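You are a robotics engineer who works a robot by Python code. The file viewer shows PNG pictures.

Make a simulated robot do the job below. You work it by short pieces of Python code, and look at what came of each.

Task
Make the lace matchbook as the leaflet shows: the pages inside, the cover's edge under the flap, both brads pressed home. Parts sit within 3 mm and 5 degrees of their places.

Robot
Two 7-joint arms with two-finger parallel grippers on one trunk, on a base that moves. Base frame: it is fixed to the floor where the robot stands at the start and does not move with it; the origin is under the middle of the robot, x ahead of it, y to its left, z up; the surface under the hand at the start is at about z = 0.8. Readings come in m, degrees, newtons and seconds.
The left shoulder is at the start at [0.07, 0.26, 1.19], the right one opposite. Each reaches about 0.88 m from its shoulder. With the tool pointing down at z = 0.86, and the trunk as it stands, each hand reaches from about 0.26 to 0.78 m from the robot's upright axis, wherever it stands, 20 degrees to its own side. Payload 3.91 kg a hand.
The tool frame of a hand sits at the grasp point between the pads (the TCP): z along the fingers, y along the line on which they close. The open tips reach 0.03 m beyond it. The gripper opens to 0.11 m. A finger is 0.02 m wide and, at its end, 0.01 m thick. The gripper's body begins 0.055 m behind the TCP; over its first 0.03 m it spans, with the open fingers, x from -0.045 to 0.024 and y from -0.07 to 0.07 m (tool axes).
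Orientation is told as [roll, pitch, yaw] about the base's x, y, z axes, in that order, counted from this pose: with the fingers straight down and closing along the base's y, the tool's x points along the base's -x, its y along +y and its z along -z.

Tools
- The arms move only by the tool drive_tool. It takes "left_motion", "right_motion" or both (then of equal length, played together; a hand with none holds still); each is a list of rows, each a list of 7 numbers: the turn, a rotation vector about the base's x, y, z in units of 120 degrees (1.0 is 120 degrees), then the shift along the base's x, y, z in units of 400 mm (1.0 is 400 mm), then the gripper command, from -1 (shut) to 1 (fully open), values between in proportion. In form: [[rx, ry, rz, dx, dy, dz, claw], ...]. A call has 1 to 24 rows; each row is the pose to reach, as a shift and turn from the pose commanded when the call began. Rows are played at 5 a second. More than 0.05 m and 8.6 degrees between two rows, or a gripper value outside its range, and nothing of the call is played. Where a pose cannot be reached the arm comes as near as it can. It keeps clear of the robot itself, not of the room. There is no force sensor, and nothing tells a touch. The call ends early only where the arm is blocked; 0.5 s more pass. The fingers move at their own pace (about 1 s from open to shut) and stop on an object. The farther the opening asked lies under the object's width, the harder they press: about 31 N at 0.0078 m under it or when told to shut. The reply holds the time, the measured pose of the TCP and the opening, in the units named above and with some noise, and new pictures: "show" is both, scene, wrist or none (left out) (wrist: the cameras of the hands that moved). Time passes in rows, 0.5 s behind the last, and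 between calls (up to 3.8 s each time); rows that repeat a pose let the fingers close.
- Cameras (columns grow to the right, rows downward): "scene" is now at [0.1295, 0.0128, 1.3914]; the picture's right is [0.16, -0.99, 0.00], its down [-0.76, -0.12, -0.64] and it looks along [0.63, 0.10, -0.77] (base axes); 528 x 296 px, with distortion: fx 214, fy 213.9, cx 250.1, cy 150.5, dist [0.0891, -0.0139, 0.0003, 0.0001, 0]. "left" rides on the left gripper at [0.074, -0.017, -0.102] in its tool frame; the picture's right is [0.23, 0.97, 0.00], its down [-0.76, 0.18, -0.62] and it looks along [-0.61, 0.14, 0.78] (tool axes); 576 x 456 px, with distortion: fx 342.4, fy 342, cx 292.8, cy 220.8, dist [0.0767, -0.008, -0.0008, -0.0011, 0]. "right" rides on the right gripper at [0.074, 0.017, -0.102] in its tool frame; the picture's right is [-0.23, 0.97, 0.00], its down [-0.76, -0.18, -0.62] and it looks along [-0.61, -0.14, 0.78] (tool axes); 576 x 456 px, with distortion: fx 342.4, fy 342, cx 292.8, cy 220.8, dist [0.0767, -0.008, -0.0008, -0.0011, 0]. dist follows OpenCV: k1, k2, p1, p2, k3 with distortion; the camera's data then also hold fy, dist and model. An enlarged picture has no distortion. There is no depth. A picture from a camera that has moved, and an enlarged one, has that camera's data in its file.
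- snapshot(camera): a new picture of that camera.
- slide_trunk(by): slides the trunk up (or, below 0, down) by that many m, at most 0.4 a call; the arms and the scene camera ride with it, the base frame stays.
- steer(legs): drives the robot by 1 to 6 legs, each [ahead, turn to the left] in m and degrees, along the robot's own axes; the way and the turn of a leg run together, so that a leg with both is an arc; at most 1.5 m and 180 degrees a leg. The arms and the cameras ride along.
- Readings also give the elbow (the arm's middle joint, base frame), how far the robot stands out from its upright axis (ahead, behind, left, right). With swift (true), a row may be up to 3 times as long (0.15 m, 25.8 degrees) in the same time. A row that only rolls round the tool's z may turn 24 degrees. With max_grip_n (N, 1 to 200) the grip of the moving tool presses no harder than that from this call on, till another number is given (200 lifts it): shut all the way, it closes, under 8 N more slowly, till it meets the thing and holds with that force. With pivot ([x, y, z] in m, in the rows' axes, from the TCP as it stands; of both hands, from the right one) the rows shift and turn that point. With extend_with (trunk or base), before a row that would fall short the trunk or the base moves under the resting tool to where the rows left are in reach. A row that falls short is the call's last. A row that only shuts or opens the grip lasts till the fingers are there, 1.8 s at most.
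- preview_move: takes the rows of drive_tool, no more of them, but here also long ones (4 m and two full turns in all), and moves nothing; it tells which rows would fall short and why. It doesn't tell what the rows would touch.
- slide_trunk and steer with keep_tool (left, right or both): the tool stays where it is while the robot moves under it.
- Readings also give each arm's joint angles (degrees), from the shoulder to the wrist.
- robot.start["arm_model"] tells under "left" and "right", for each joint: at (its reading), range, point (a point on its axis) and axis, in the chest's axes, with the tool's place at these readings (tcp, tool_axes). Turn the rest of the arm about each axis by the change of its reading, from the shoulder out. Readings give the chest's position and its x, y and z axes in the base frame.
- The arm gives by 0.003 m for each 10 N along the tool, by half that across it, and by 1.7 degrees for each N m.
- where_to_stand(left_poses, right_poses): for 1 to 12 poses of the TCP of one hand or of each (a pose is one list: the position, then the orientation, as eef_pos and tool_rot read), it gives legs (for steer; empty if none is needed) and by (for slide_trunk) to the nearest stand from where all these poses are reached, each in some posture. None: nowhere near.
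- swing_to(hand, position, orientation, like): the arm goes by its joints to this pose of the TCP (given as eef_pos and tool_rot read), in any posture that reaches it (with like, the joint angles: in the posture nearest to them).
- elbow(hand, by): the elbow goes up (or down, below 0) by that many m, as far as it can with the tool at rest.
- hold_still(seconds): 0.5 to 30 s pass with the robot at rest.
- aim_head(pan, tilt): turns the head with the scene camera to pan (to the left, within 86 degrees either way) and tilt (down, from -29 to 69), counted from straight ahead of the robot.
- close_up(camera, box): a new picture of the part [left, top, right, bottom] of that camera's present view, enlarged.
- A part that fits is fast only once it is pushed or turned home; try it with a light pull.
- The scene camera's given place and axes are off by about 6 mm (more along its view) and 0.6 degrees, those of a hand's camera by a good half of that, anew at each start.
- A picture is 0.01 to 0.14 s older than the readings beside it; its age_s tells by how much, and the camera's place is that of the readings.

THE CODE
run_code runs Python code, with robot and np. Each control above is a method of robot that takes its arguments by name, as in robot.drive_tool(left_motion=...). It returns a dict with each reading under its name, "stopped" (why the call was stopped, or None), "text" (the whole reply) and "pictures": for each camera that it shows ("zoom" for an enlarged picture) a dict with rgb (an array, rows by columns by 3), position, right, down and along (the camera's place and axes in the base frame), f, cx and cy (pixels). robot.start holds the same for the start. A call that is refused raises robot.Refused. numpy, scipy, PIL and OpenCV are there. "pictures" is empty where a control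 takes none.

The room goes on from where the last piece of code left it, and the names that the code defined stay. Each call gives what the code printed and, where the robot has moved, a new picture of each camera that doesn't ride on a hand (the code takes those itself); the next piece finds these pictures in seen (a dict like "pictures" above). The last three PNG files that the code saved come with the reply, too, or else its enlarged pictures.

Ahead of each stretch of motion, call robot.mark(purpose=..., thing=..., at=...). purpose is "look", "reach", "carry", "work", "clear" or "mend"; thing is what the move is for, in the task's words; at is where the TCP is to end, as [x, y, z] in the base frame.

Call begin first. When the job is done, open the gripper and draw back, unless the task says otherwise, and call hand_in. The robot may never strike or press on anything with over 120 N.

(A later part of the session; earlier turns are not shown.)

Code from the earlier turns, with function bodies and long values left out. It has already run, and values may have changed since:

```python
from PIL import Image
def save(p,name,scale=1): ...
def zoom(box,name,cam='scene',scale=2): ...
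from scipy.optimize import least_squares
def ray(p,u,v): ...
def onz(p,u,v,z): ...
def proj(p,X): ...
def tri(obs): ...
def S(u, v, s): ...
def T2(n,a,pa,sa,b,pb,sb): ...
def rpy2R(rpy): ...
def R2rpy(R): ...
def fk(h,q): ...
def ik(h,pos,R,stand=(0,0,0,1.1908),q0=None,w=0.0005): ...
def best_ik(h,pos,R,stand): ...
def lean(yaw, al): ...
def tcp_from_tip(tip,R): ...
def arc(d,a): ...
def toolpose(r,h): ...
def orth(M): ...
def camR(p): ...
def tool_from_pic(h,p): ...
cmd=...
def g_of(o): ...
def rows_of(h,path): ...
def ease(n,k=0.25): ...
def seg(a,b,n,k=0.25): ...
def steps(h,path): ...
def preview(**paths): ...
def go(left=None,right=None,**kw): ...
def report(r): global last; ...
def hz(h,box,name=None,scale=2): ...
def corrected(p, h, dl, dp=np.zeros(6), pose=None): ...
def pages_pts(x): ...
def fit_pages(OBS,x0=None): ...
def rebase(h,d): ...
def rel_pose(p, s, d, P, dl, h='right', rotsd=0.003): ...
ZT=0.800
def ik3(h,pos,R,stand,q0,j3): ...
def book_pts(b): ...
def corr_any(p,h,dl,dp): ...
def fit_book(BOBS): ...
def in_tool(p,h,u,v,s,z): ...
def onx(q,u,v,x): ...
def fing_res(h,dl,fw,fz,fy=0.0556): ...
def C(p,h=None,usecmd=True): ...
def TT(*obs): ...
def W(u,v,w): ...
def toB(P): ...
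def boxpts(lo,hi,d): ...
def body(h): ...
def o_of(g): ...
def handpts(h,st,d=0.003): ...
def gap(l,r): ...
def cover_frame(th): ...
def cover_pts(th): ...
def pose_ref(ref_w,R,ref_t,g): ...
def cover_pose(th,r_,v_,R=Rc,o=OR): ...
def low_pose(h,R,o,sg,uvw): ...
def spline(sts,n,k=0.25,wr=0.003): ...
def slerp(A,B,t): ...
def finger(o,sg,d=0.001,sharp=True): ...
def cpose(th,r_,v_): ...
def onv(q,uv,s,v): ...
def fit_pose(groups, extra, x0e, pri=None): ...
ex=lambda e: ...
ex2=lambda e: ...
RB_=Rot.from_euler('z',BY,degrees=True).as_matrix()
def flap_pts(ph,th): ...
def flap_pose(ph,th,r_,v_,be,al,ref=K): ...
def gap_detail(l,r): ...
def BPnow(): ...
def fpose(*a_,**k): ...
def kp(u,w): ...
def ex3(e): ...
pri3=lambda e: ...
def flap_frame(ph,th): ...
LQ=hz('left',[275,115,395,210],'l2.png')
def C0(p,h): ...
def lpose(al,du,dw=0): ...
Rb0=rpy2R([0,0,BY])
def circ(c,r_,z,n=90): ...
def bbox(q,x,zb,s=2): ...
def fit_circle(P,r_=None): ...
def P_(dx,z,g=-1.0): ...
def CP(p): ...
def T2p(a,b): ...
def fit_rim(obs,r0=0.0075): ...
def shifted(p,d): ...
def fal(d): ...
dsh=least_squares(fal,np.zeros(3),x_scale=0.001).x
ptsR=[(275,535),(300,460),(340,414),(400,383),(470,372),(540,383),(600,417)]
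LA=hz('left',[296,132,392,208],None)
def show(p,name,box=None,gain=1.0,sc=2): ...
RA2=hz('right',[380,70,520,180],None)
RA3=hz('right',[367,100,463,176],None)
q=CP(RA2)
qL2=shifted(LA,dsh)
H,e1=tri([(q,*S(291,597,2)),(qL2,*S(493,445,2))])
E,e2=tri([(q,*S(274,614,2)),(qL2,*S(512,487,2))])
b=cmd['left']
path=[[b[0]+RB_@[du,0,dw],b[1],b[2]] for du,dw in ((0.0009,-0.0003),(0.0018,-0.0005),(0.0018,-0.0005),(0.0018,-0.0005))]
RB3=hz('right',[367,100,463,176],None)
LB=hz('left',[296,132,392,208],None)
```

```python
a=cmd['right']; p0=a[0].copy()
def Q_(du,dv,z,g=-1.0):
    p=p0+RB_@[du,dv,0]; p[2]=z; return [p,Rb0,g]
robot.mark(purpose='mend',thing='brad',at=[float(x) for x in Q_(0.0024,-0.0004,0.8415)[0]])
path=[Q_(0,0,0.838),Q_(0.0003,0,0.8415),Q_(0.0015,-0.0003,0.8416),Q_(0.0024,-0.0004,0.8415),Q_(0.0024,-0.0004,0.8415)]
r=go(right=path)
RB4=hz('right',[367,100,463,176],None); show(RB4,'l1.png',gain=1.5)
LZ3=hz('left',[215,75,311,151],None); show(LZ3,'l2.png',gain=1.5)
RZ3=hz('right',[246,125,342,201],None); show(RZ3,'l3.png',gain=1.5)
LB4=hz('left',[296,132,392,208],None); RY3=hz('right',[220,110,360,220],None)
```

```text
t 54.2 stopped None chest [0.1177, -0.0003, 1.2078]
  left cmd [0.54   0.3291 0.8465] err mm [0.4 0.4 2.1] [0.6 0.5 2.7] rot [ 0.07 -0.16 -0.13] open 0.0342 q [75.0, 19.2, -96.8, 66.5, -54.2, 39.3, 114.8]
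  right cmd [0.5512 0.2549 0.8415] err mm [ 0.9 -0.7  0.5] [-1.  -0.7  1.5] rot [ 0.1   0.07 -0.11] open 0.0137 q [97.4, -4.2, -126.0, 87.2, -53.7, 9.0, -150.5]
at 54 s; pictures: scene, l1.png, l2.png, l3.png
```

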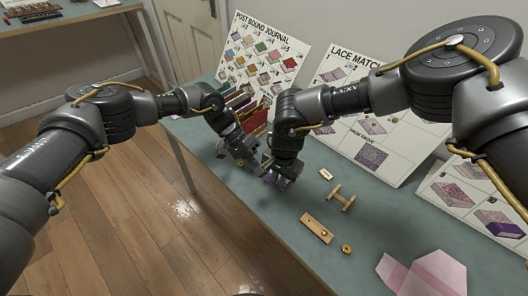

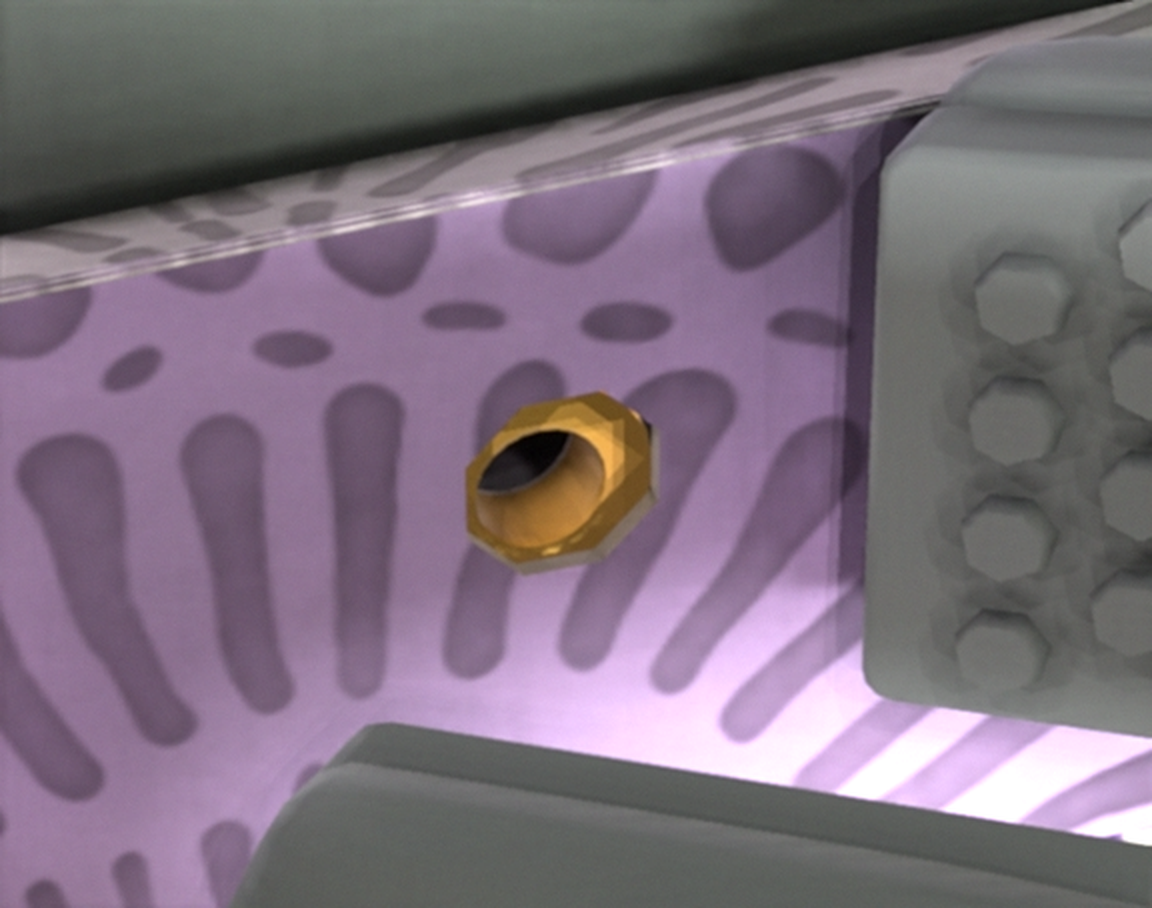

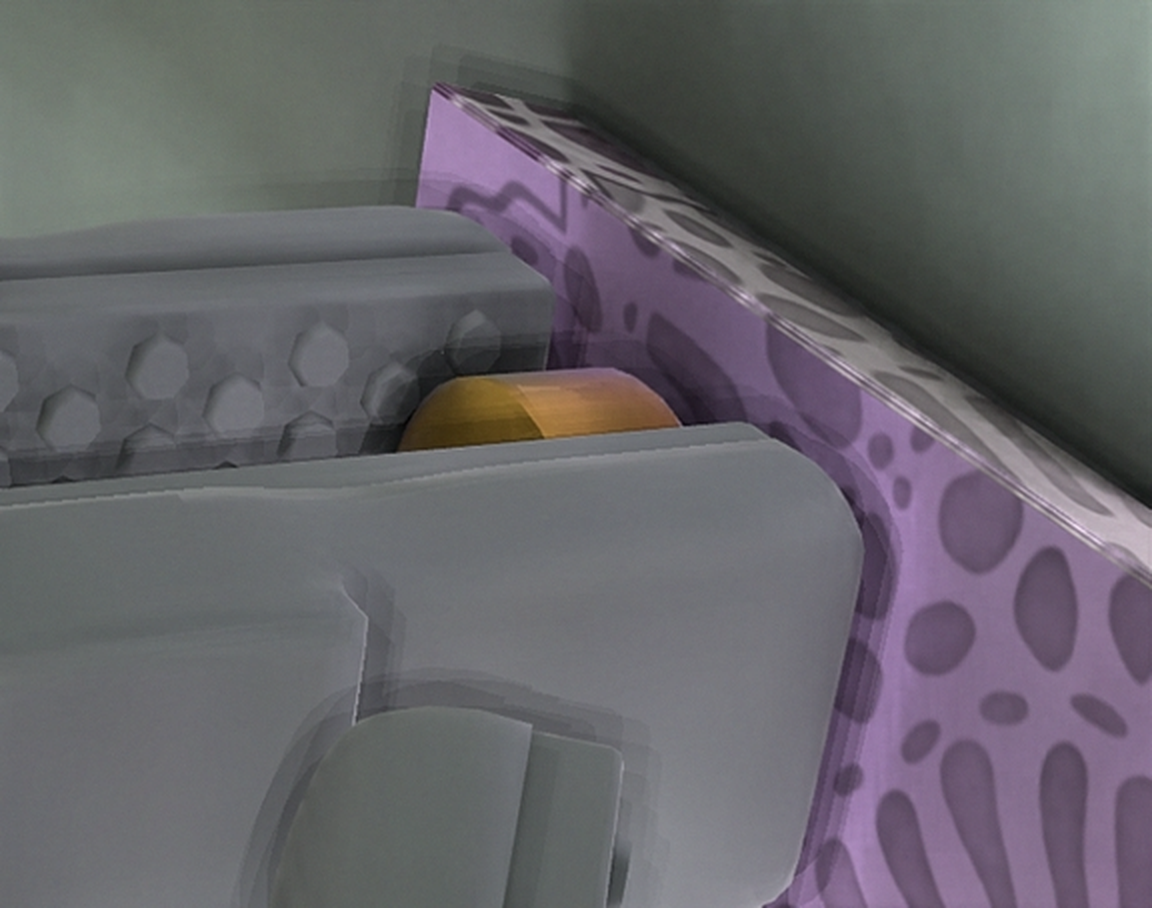

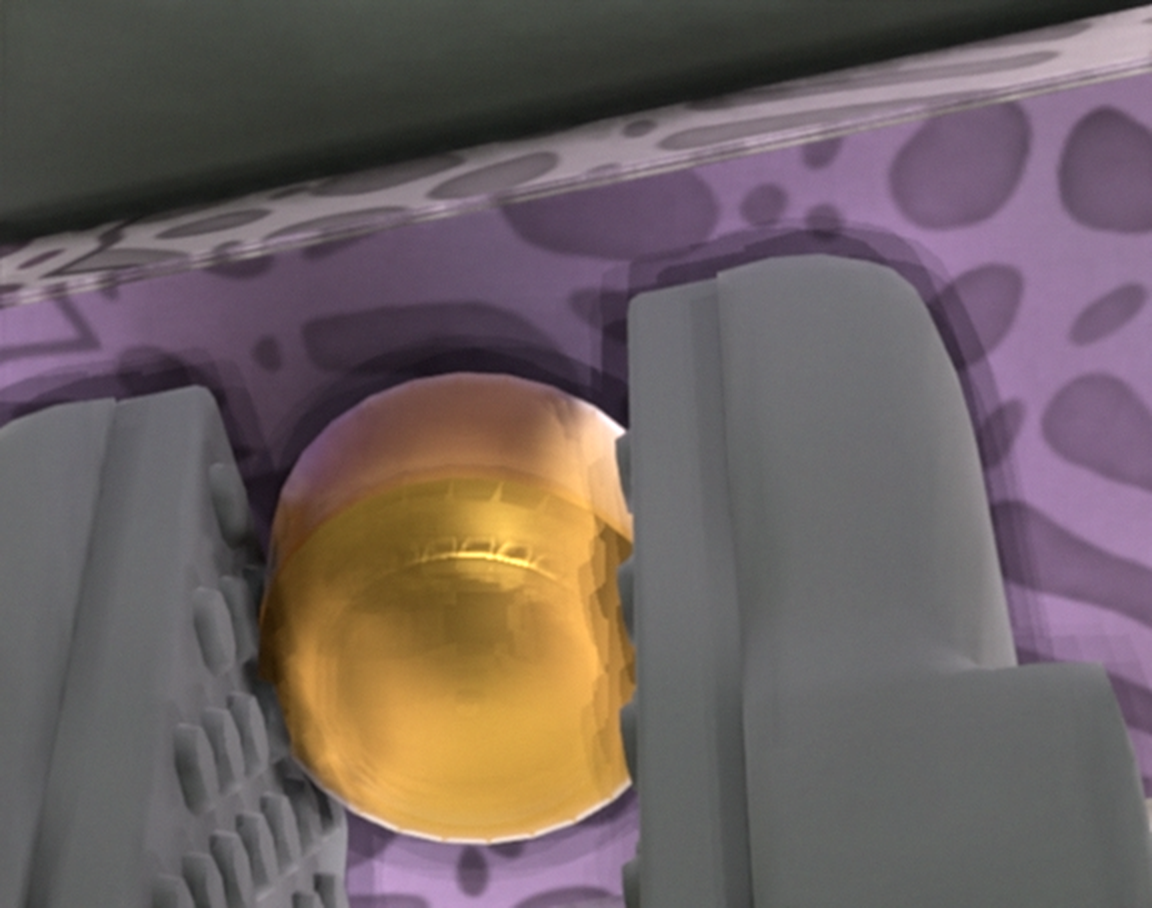

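```python
def align(pairs):
    def fal(d):
        out=list(d/0.002)
        for a_,b_ in pairs:
            X,e=tri([(CP(a_[0]),*S(*a_[1],2)),(shifted(b_[0],d),*S(*b_[1],2))]); out+=list((proj(CP(a_[0]),X)[0]-S(*a_[1],2)))
        return np.array(out)
    d=least_squares(fal,np.zeros(3),x_scale=0.001).x
    return d,np.array([tri([(CP(a_[0]),*S(*a_[1],2)),(shifted(b_[0],d),*S(*b_[1],2))])[0] for a_,b_ in pairs])
pairs3=[((RZ3,(266,353)),(LZ3,(630,316))),((RZ3,(764,204)),(LZ3,(881,451))),((RZ3,(823,221)),(LZ3,(903,492))),((RZ3,(96,348)),(LZ3,(567,230))),((RZ3,(207,390)),(LZ3,(552,286))),((RZ3,(632,297)),(LZ3,(737,423)))]
d3,FP3=align(pairs3); print(d3*1000); print(toB(FP3)*1000)
qR,qL=CP(RZ3),shifted(LZ3,d3); ptsL3=[(612,368),(645,387),(666,407),(682,426)]
zf=FP3[:4,2].mean()
for dz in (0.002,0.003,0.0035,0.004):
    z=zf+dz; c1,e1=fit_circle([onz(qR,*S(*uv,2),z) for uv in ptsR])
    print(dz,toB([*c1[:2],z])*1000,round(c1[2]*1000,2),[round((np.linalg.norm(onz(qL,*S(*uv,2),z)[:2]-c1[:2])-c1[2])*1000,2) for uv in ptsL3])
q=CP(RB4); H=onz(q,*S(563,483,2),zf)
for dz in (0.0025,0.003,0.0035): print('hole L',toB(H)*1000,'eyelet L',toB(onz(q,*S(541,489,2),zf-dz))*1000)
print('root',toB(onz(qR,*S(580,186,2),zf))*1000,toB(onz(q,*S(580,181,2),zf))*1000,'foot',toB(onz(qR,*S(580,123,2),zf-0.008))*1000,toB(onz(q,*S(580,113,2),zf-0.008))*1000)
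show(LB4,'l1.png',gain=2.0)
```

```text
[-1.0373 -0.2204 -0.9811]
[[  5.8151 -31.5283   7.0767]
 [  3.9764 -12.4564   7.2998]
 [  5.0619 -10.517    7.2922]
 [  4.2504 -37.64     6.8107]
 [  4.9931 -33.327   10.5663]
 [  4.4967 -17.4612  11.535 ]]
0.002 [ 14.3256 -25.8084   9.1199] 7.34 [np.float64(0.54), np.float64(-0.16), np.float64(-0.47), np.float64(-0.55)]
0.003 [ 13.7676 -25.6535  10.1199] 7.28 [np.float64(0.15), np.float64(-0.19), np.float64(-0.24), np.float64(-0.12)]
0.0035 [ 13.4886 -25.5761  10.6199] 7.26 [np.float64(0.01), np.float64(-0.15), np.float64(-0.07), np.float64(0.14)]
0.004 [ 13.2096 -25.4986  11.1199] 7.23 [np.float64(-0.09), np.float64(-0.06), np.float64(0.13), np.float64(0.43)]
hole L [13.6128 30.6854  7.1199] eyelet L [15.0347 30.5464  4.6199]
hole L [13.6128 30.6854  7.1199] eyelet L [15.3072 30.6731  4.1199]
hole L [13.6128 30.6854  7.1199] eyelet L [15.5798 30.7998  3.6199]
root [  1.9008 -18.7614   7.1199] [ 2.3713 31.4202  7.1199] foot [  3.0908 -19.0039  -0.8801] [ 3.5149 33.5668 -0.8801]
at 54 s; pictures: l1.png
```

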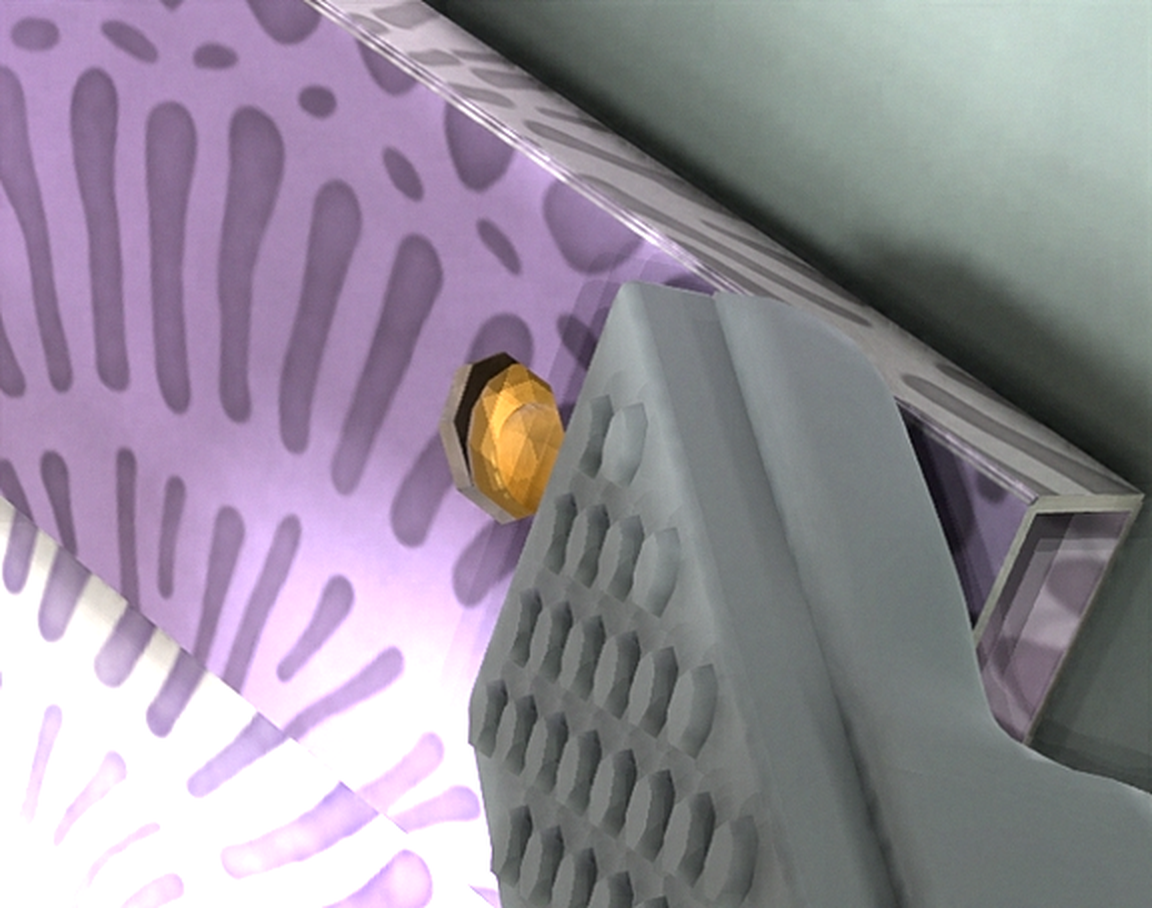

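```python
robot.mark(purpose='work',thing='brad',at=[float(x) for x in Q_(0.0034,-0.0004,0.838)[0]])
path=[Q_(0.0032,-0.0004,0.8413),Q_(0.0036,-0.0004,0.8408),Q_(0.0036,-0.0004,0.8395),Q_(0.0035,-0.0004,0.838),Q_(0.0035,-0.0004,0.8365),Q_(0.0035,-0.0004,0.8355)]
r=go(right=path)
RB5=hz('right',[367,100,463,176],None); show(RB5,'l1.png',gain=1.5)
LZ5=hz('left',[215,75,311,151],None); show(LZ5,'l2.png',gain=1.5)
RZ5=hz('right',[246,125,342,201],None); show(RZ5,'l3.png',gain=1.5)
LB5=hz('left',[296,132,392,208],None)
```

```text
t 55.7 stopped None chest [0.1175, -0.0007, 1.2079]
  left cmd [0.54   0.3291 0.8465] err mm [0.9 0.3 2.1] [ 1.5 -2.   1.4] rot [ 0.06 -0.3  -0.18] open 0.0345 q [75.0, 19.3, -96.7, 66.5, -54.1, 39.2, 114.8]
  right cmd [0.5523 0.255  0.8355] err mm [ 1.4 -1.3  2.4] [ 1.5 -0.4  2.7] rot [-0.09 -0.1   0.02] open 0.0137 q [97.0, -4.2, -126.3, 86.6, -53.7, 9.0, -150.9]
at 56 s; pictures: scene, l1.png, l2.png, l3.png
```

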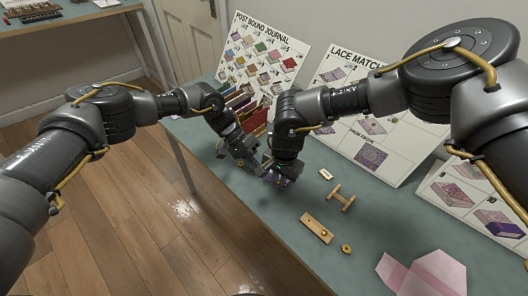

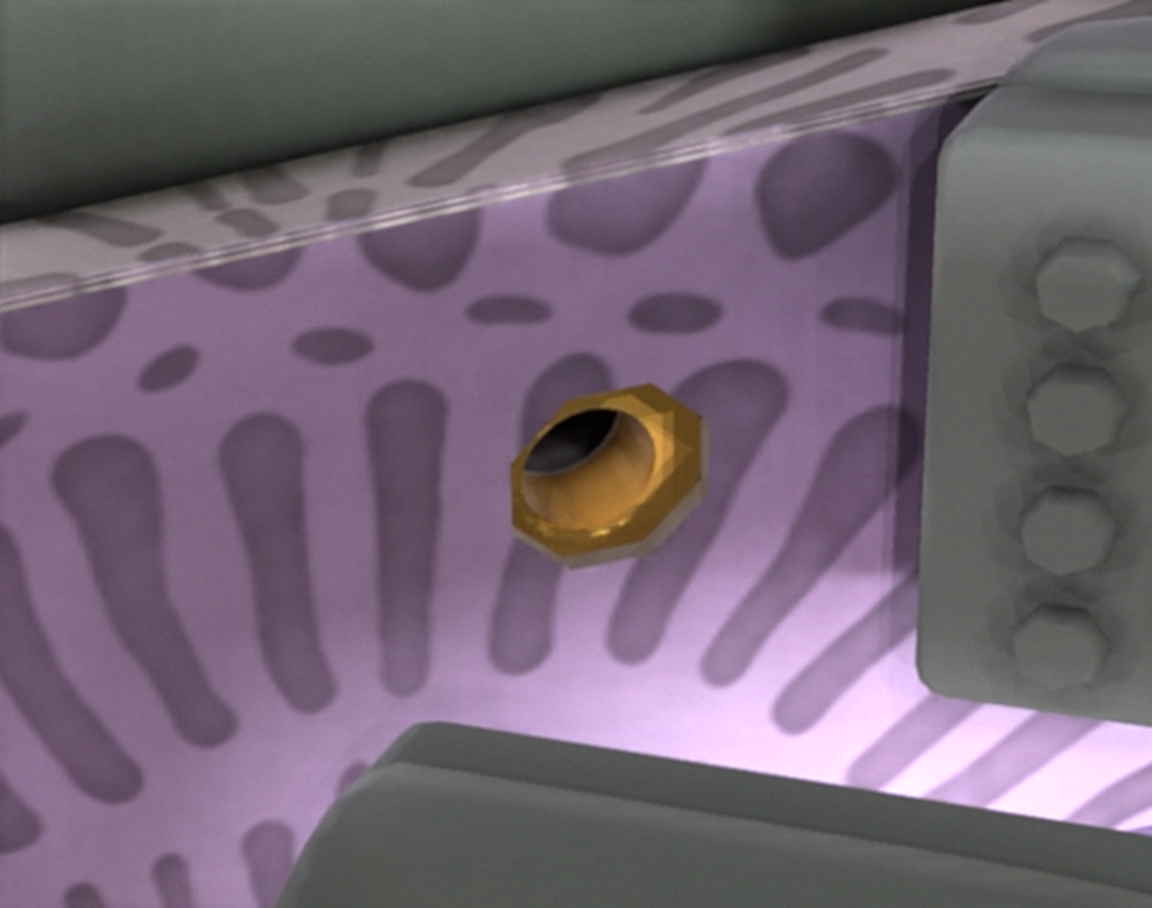

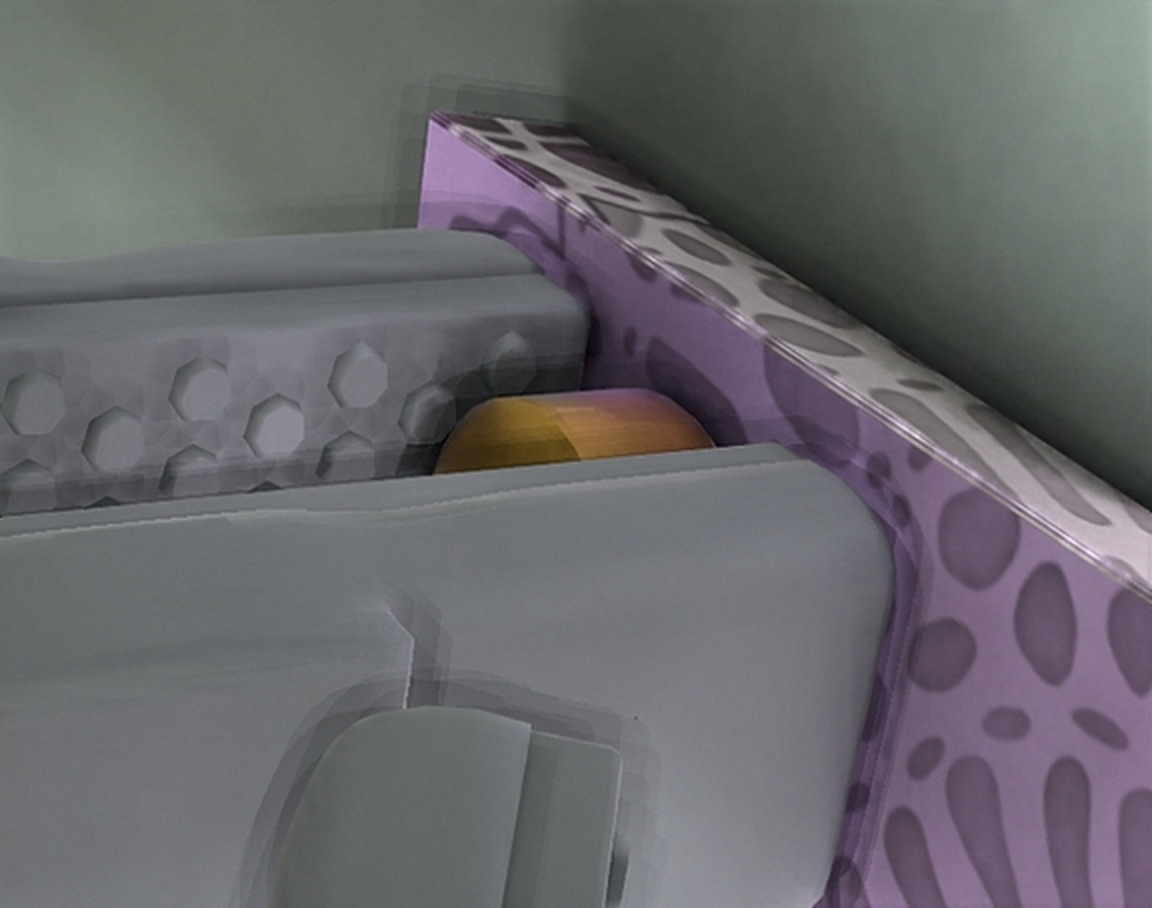

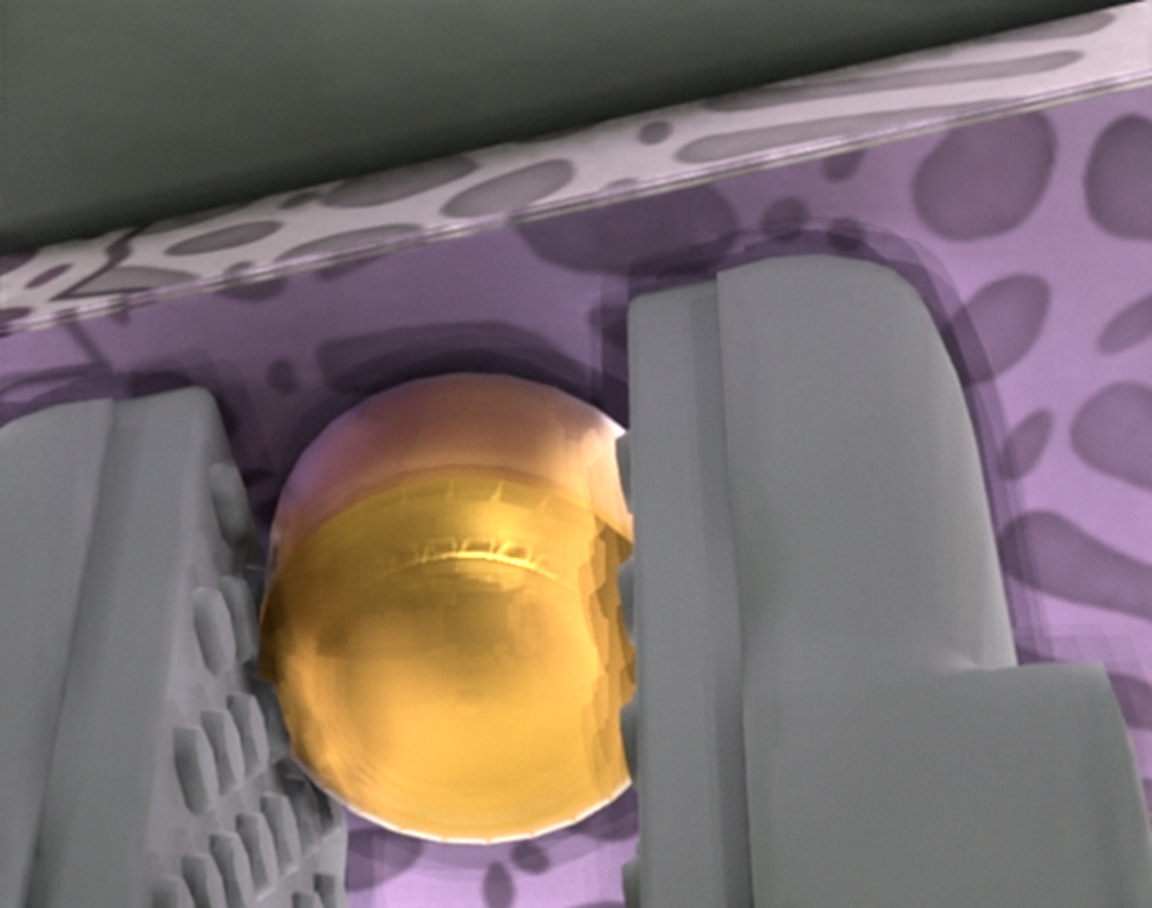

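```python
robot.mark(purpose='work',thing='brad',at=[float(x) for x in Q_(0.0035,-0.0004,0.8375)[0]])
path=[Q_(0.0035,-0.0004,z) for z in (0.8335,0.8315,0.830,0.830)]
r=go(right=path)
RB6=hz('right',[367,100,463,176],None); show(RB6,'l1.png',gain=1.5)
LZ6=hz('left',[215,75,311,151],None); show(LZ6,'l2.png',gain=1.5)
RZ6=hz('right',[246,125,342,201],None); show(RZ6,'l3.png',gain=1.5)
```

```text
t 56.9 stopped None chest [0.1171, -0.0015, 1.2081]
  left cmd [0.54   0.3291 0.8465] err mm [-1.  -2.2  0.5] [-0.5 -1.3  0.4] rot [ 0.12 -0.31 -0.07] open 0.0345 q [74.9, 19.3, -96.8, 66.5, -54.0, 39.2, 114.7]
  right cmd [0.5523 0.255  0.83  ] err mm [ 1.  -1.1  8.2] [ 0.6 -0.4  8.3] rot [ 0.09 -0.39 -0.04] open 0.0137 q [96.9, -4.3, -126.4, 86.6, -53.6, 8.6, -150.8]
at 57 s; pictures: scene, l1.png, l2.png, l3.png
```

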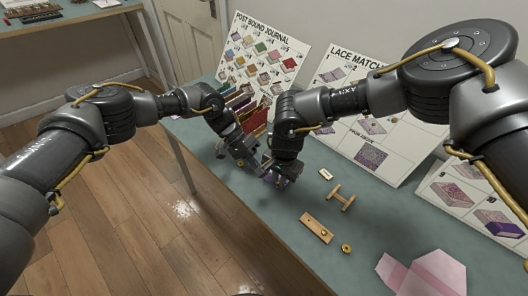

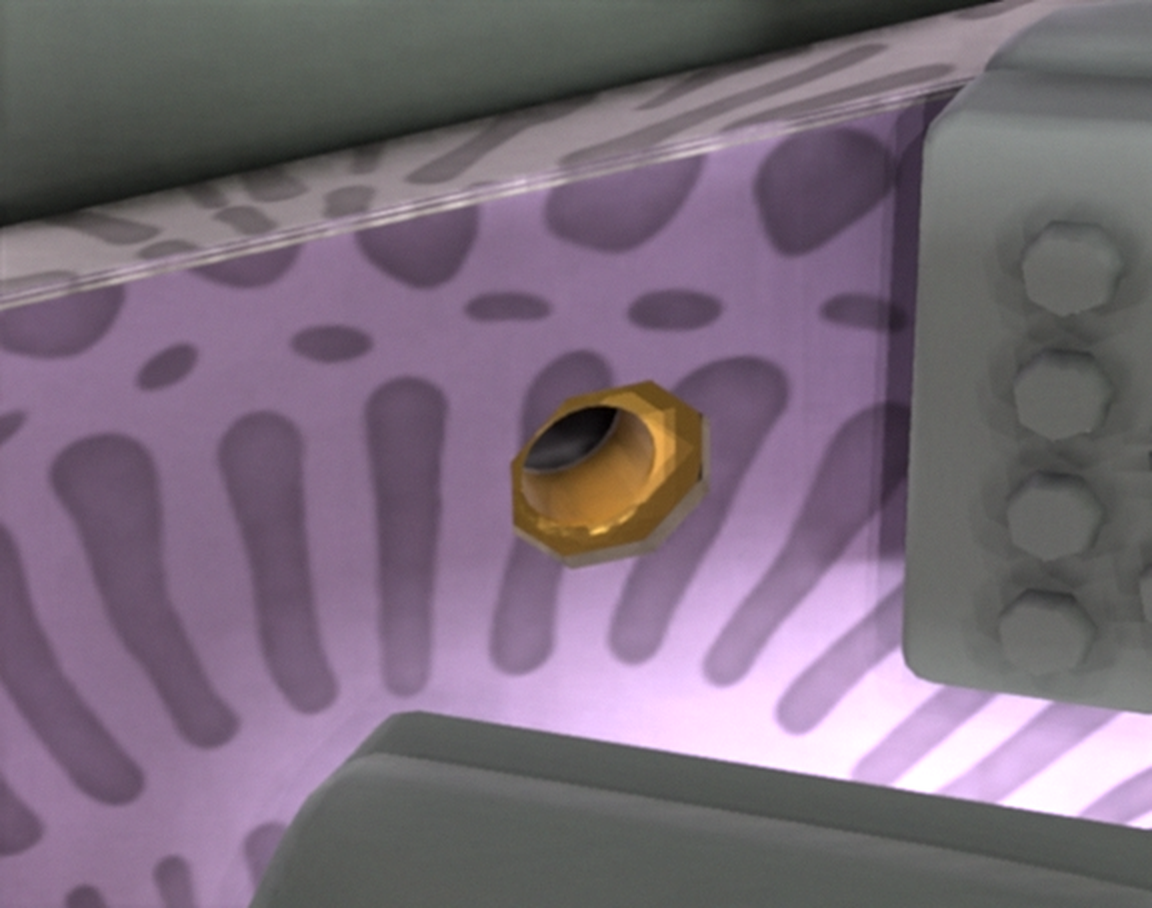

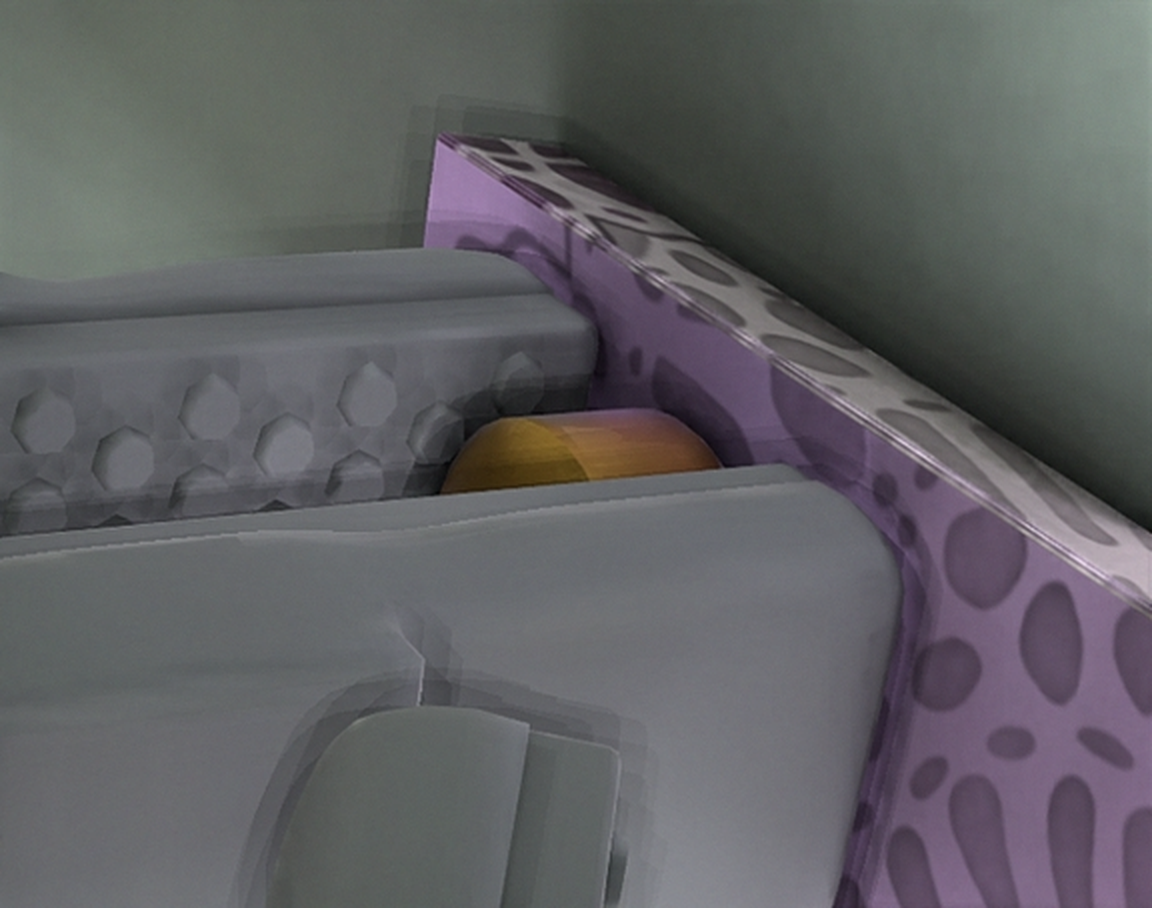

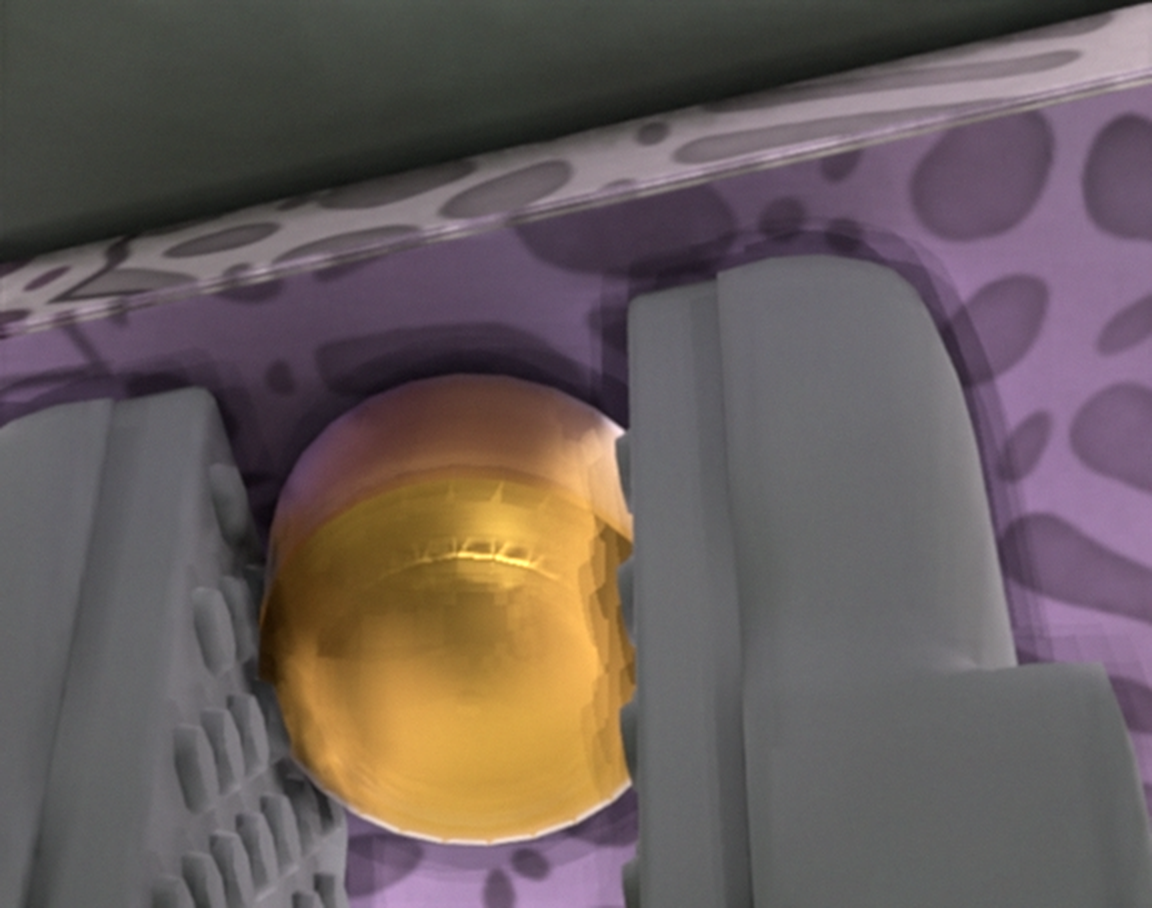

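```python
pairs6=[((RZ6,(280,377)),(LZ6,(635,361))),((RZ6,(782,216)),(LZ6,(884,488))),((RZ6,(845,233)),(LZ6,(906,528))),((RZ6,(1130,322)),(LZ6,(929,778))),((RZ6,(207,390)),(LZ6,(597,328))),((RZ6,(632,297)),(LZ6,(783,464)))]
pairs6.pop(3)
d6,FP6=align(pairs6); print(d6*1000); print(toB(FP6)*1000)
qR,qL=CP(RZ6),shifted(LZ6,d6); ptsL6=[(655,409),(688,427),(707,446),(723,466)]
zf=FP6[:3,2].mean()
for dz in (0,0.0005,0.001,0.0015,0.002):
    z=zf+dz; c1,e1=fit_circle([onz(qR,*S(*uv,2),z) for uv in ptsR])
    print(dz,toB([*c1[:2],z])*1000,round(c1[2]*1000,2),[round((np.linalg.norm(onz(qL,*S(*uv,2),z)[:2]-c1[:2])-c1[2])*1000,2) for uv in ptsL6])
q=CP(RB6); H=onz(q,*S(611,475,2),zf)
for dz in (0.0025,0.003): print('hole L',toB(H)*1000,'eyelet L',toB(onz(q,*S(588,466,2),zf-dz))*1000)
print('root',toB(onz(qR,*S(580,206,2),zf))*1000,toB(onz(q,*S(580,182,2),zf))*1000)
```

```text
[0.6489 0.1045 0.2862]
[[  7.2845 -30.1599   7.5752]
 [  5.0297 -11.5276   7.8403]
 [  6.0234  -9.5192   7.9467]
 [  6.8357 -32.7226   8.1007]
 [  6.3572 -17.1431   8.9098]]
0 [ 15.4086 -25.1545   7.7874] 7.15 [np.float64(0.14), np.float64(-0.13), np.float64(-0.21), np.float64(-0.14)]
0.0005 [ 15.1243 -25.0766   8.2874] 7.12 [np.float64(0.01), np.float64(-0.08), np.float64(-0.05), np.float64(0.11)]
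0.001 [ 14.8401 -24.9988   8.7874] 7.09 [np.float64(-0.09), np.float64(0.0), np.float64(0.14), np.float64(0.39)]
0.0015 [ 14.5559 -24.921    9.2874] 7.06 [np.float64(-0.16), np.float64(0.12), np.float64(0.36), np.float64(0.69)]
0.002 [ 14.2716 -24.8432   9.7874] 7.04 [np.float64(-0.18), np.float64(0.27), np.float64(0.61), np.float64(1.01)]
hole L [13.6486 31.0162  7.7874] eyelet L [14.5068 30.9141  5.2874]
hole L [13.6486 31.0162  7.7874] eyelet L [14.7823 31.0473  4.7874]
root [  3.0998 -18.2628   7.7874] [ 2.7781 30.0724  7.7874]
at 57 s; pictures: none, as the robot has not moved
```

```python
robot.mark(purpose='work',thing='brad',at=[float(x) for x in Q_(0.0035,-0.0004,0.841)[0]])
path=[Q_(0.0035,-0.0004,z) for z in (0.835,0.839,0.841,0.841)]
r=go(right=path)
LZ7=hz('left',[215,75,311,151],None); show(LZ7,'l2.png',gain=1.5)
RZ7=hz('right',[246,125,342,201],None); show(RZ7,'l3.png',gain=1.5)
```

```text
t 57.7 stopped None chest [0.1176, -0.001, 1.2088]
  left cmd [0.54   0.3291 0.8465] err mm [-0.9 -1.7  0.8] [ 0.5 -1.3  1.7] rot [-0.05 -0.1  -0.21] open 0.0345 q [75.0, 19.3, -96.7, 66.6, -54.2, 39.4, 114.8]
  right cmd [0.5523 0.255  0.841 ] err mm [-0.9 -1.1 -1.8] [ 0.7 -0.1 -0.4] rot [-0.14 -0.16  0.07] open 0.0137 q [97.2, -4.2, -126.1, 87.1, -53.8, 9.0, -150.5]
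at 58 s; pictures: scene, l2.png, l3.png
```

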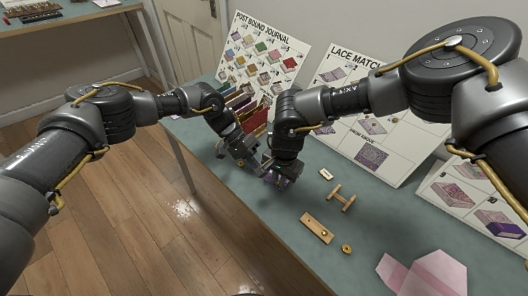

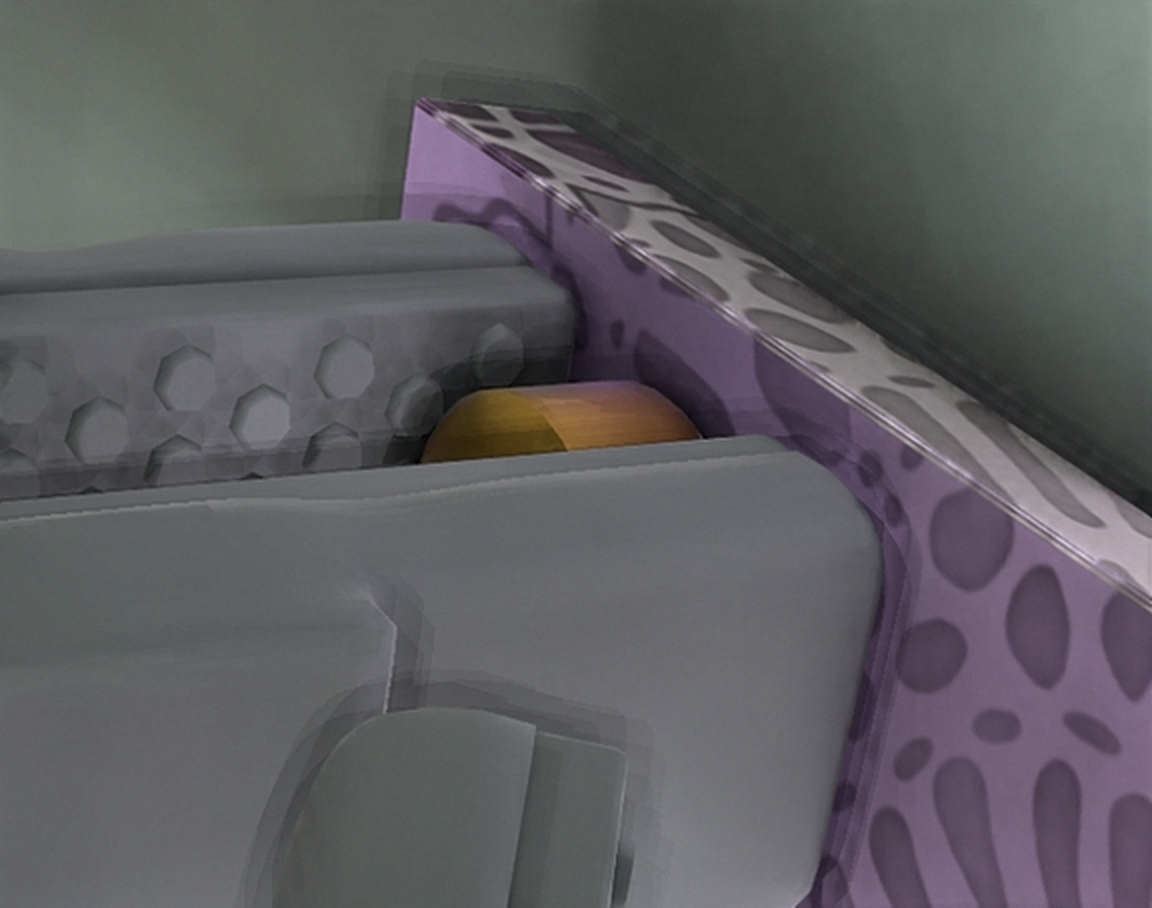

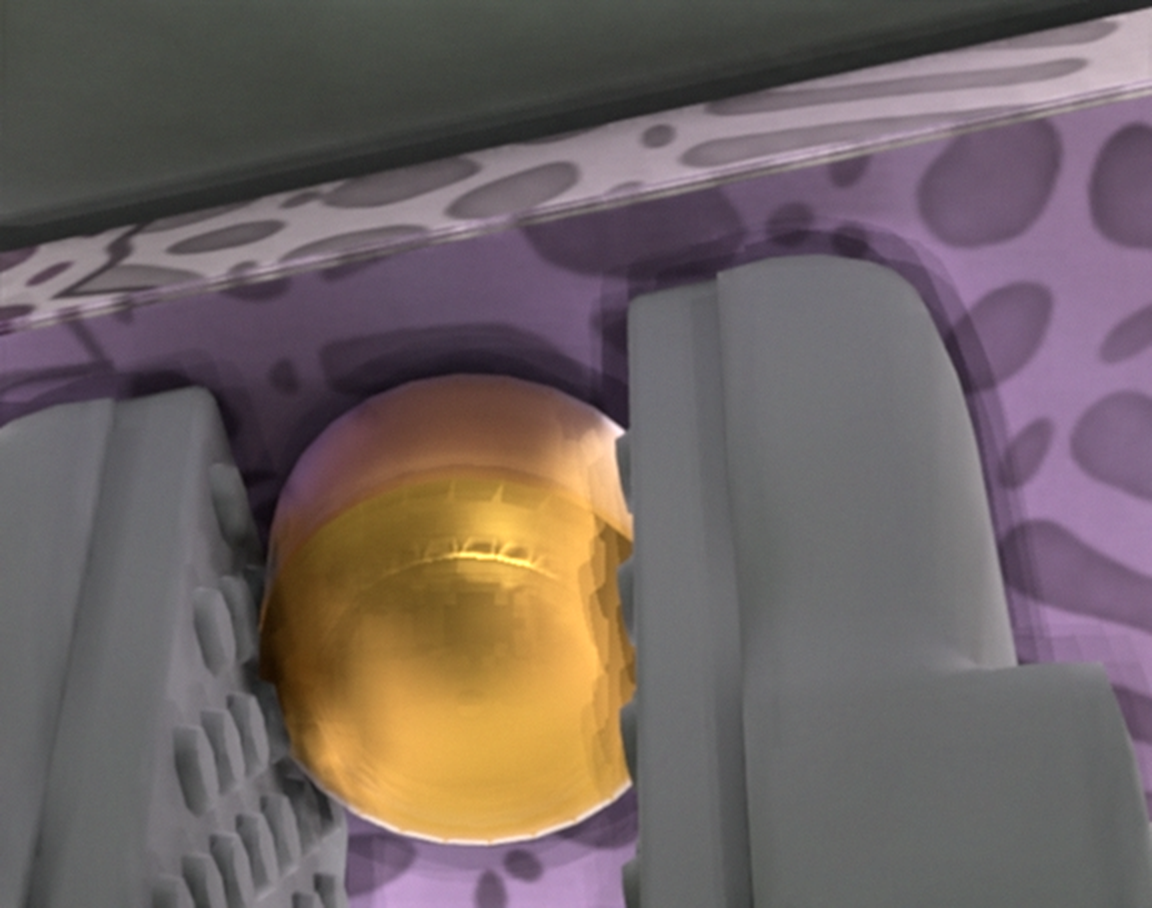

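```python
robot.mark(purpose='clear',thing='brad',at=[float(x) for x in Q_(0.0035,-0.0004,0.838)[0]])
g24=g_of(0.024)
print(gap(cmd['left'],Q_(0.0035,-0.0004,0.838,g24)))
r=go(right=[Q_(0.0035,-0.0004,0.838),Q_(0.0035,-0.0004,0.838,g24)])
a=cmd['right']; b=cmd['left']
hov2=[np.array([0.5083,0.0692,0.866]),Rb0,g_of(0.03)]
wp=[a,[a[0]+[0,-0.001,0.016],Rb0,g24],[a[0]+[-0.008,-0.035,0.036],Rb0,g24],[hov2[0]+[0.005,0.022,0.010],Rb0,g_of(0.03)],hov2]
pr=spline(wp,13,0.25)
park=[b[0]+np.array([-0.045,0.085,0.040]),b[1],b[2]]
pl=[b]*2+spline([b,[b[0]+[0,0.006,0.014],b[1],b[2]],[b[0]+[-0.02,0.04,0.034],b[1],b[2]],park],11,0.3)
for l,r_ in zip(pl,pr):
    HL=handpts('left',l); H=handpts('right',r_); print(round(gap(l,r_)*1000),round((H[:,2].min()-ZT)*1000),'nut',round(np.linalg.norm(HL-[0.527,0.395,0.817],axis=1).min()*1000),end=' | ')
print('\nat second hole',gap(park,[np.array([0.547,0.311,0.84]),Rb0,g24]),gap(park,[np.array([0.547,0.311,0.865]),Rb0,g24]))
pv=preview(left=pl,right=pr)
```

```text
0.007743431768012789
t 58.4 stopped None chest [0.1173, -0.0013, 1.2091]
  left cmd [0.54   0.3291 0.8465] err mm [-0.4 -0.5  1.7] [-0.6 -1.6  1.4] rot [ 0.01 -0.06 -0.08] open 0.0343 q [75.0, 19.3, -96.8, 66.5, -54.2, 39.4, 114.8]
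  right cmd [0.5523 0.255  0.838 ] err mm [ 0.6 -0.8  0.6] [ 1.4 -1.   0.8] rot [-0.22  0.01  0.11] open 0.0234 q [97.0, -4.4, -126.3, 86.5, -53.8, 9.2, -150.9]
8 12 nut 22 | 9 22 nut 22 | 20 34 nut 25 | 43 44 nut 31 | 66 45 nut 41 | 85 45 nut 40 | 110 46 nut 38 | 140 46 nut 36 | 172 46 nut 31 | 204 46 nut 31 | 228 43 nut 34 | 241 38 nut 38 | 246 36 nut 39 | 
at second hole 0.01130495851419942 0.028121025735243152
[(np.float64(0.01602702438057959), np.float64(0.0)), (np.float64(0.025027629016526963), np.float64(0.0))]
every row is in reach
at 58 s; pictures: scene
```

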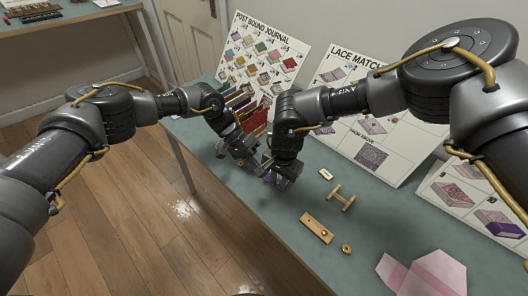

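```python
park=[b[0]+np.array([-0.05,0.112,0.048]),b[1],b[2]]
pl=[b]*2+spline([b,[b[0]+[0,0.006,0.014],b[1],b[2]],[b[0]+[-0.02,0.045,0.040],b[1],b[2]],park],11,0.3)
print(gap(park,[np.array([0.547,0.311,0.84]),Rb0,g24]),min(np.linalg.norm(handpts('left',l)-[0.527,0.395,0.817],axis=1).min() for l in pl))
pv=preview(left=pl,right=pr)
robot.mark(purpose='reach',thing='brad',at=[0.5083,0.0692,0.8435])
r=go(left=pl,right=pr)
RS2=hz('right',[200,60,400,220],'l1.png')
LS2=hz('left',[160,40,360,200],'l2.png')
Sc12=hz('scene',[245,150,320,200],'l3.png',2.5)
```

```text
0.03522145333100319 0.022361252271021825
[(np.float64(0.019562152109629288), np.float64(0.0)), (np.float64(0.025027629016526963), np.float64(0.0))]
every row is in reach
t 61.5 stopped None chest [0.1183, 0.0004, 1.2055]
  left cmd [0.49   0.4411 0.8945] err mm [-0.5 -0.2  0.4] [ 0.3 -1.1  0.1] rot [ 0.08 -0.04  0.02] open 0.0348 q [82.5, 29.9, -100.9, 66.5, -62.3, 49.8, 104.8]
  right cmd [0.5083 0.0692 0.866 ] err mm [ 0.   1.2 -1.1] [0.9 1.5 0.5] rot [-0.08  0.09  0.09] open 0.0295 q [100.9, 15.2, -125.1, 130.1, -58.0, -11.3, -134.2]
at 62 s; pictures: scene, l1.png, l2.png, l3.png
```

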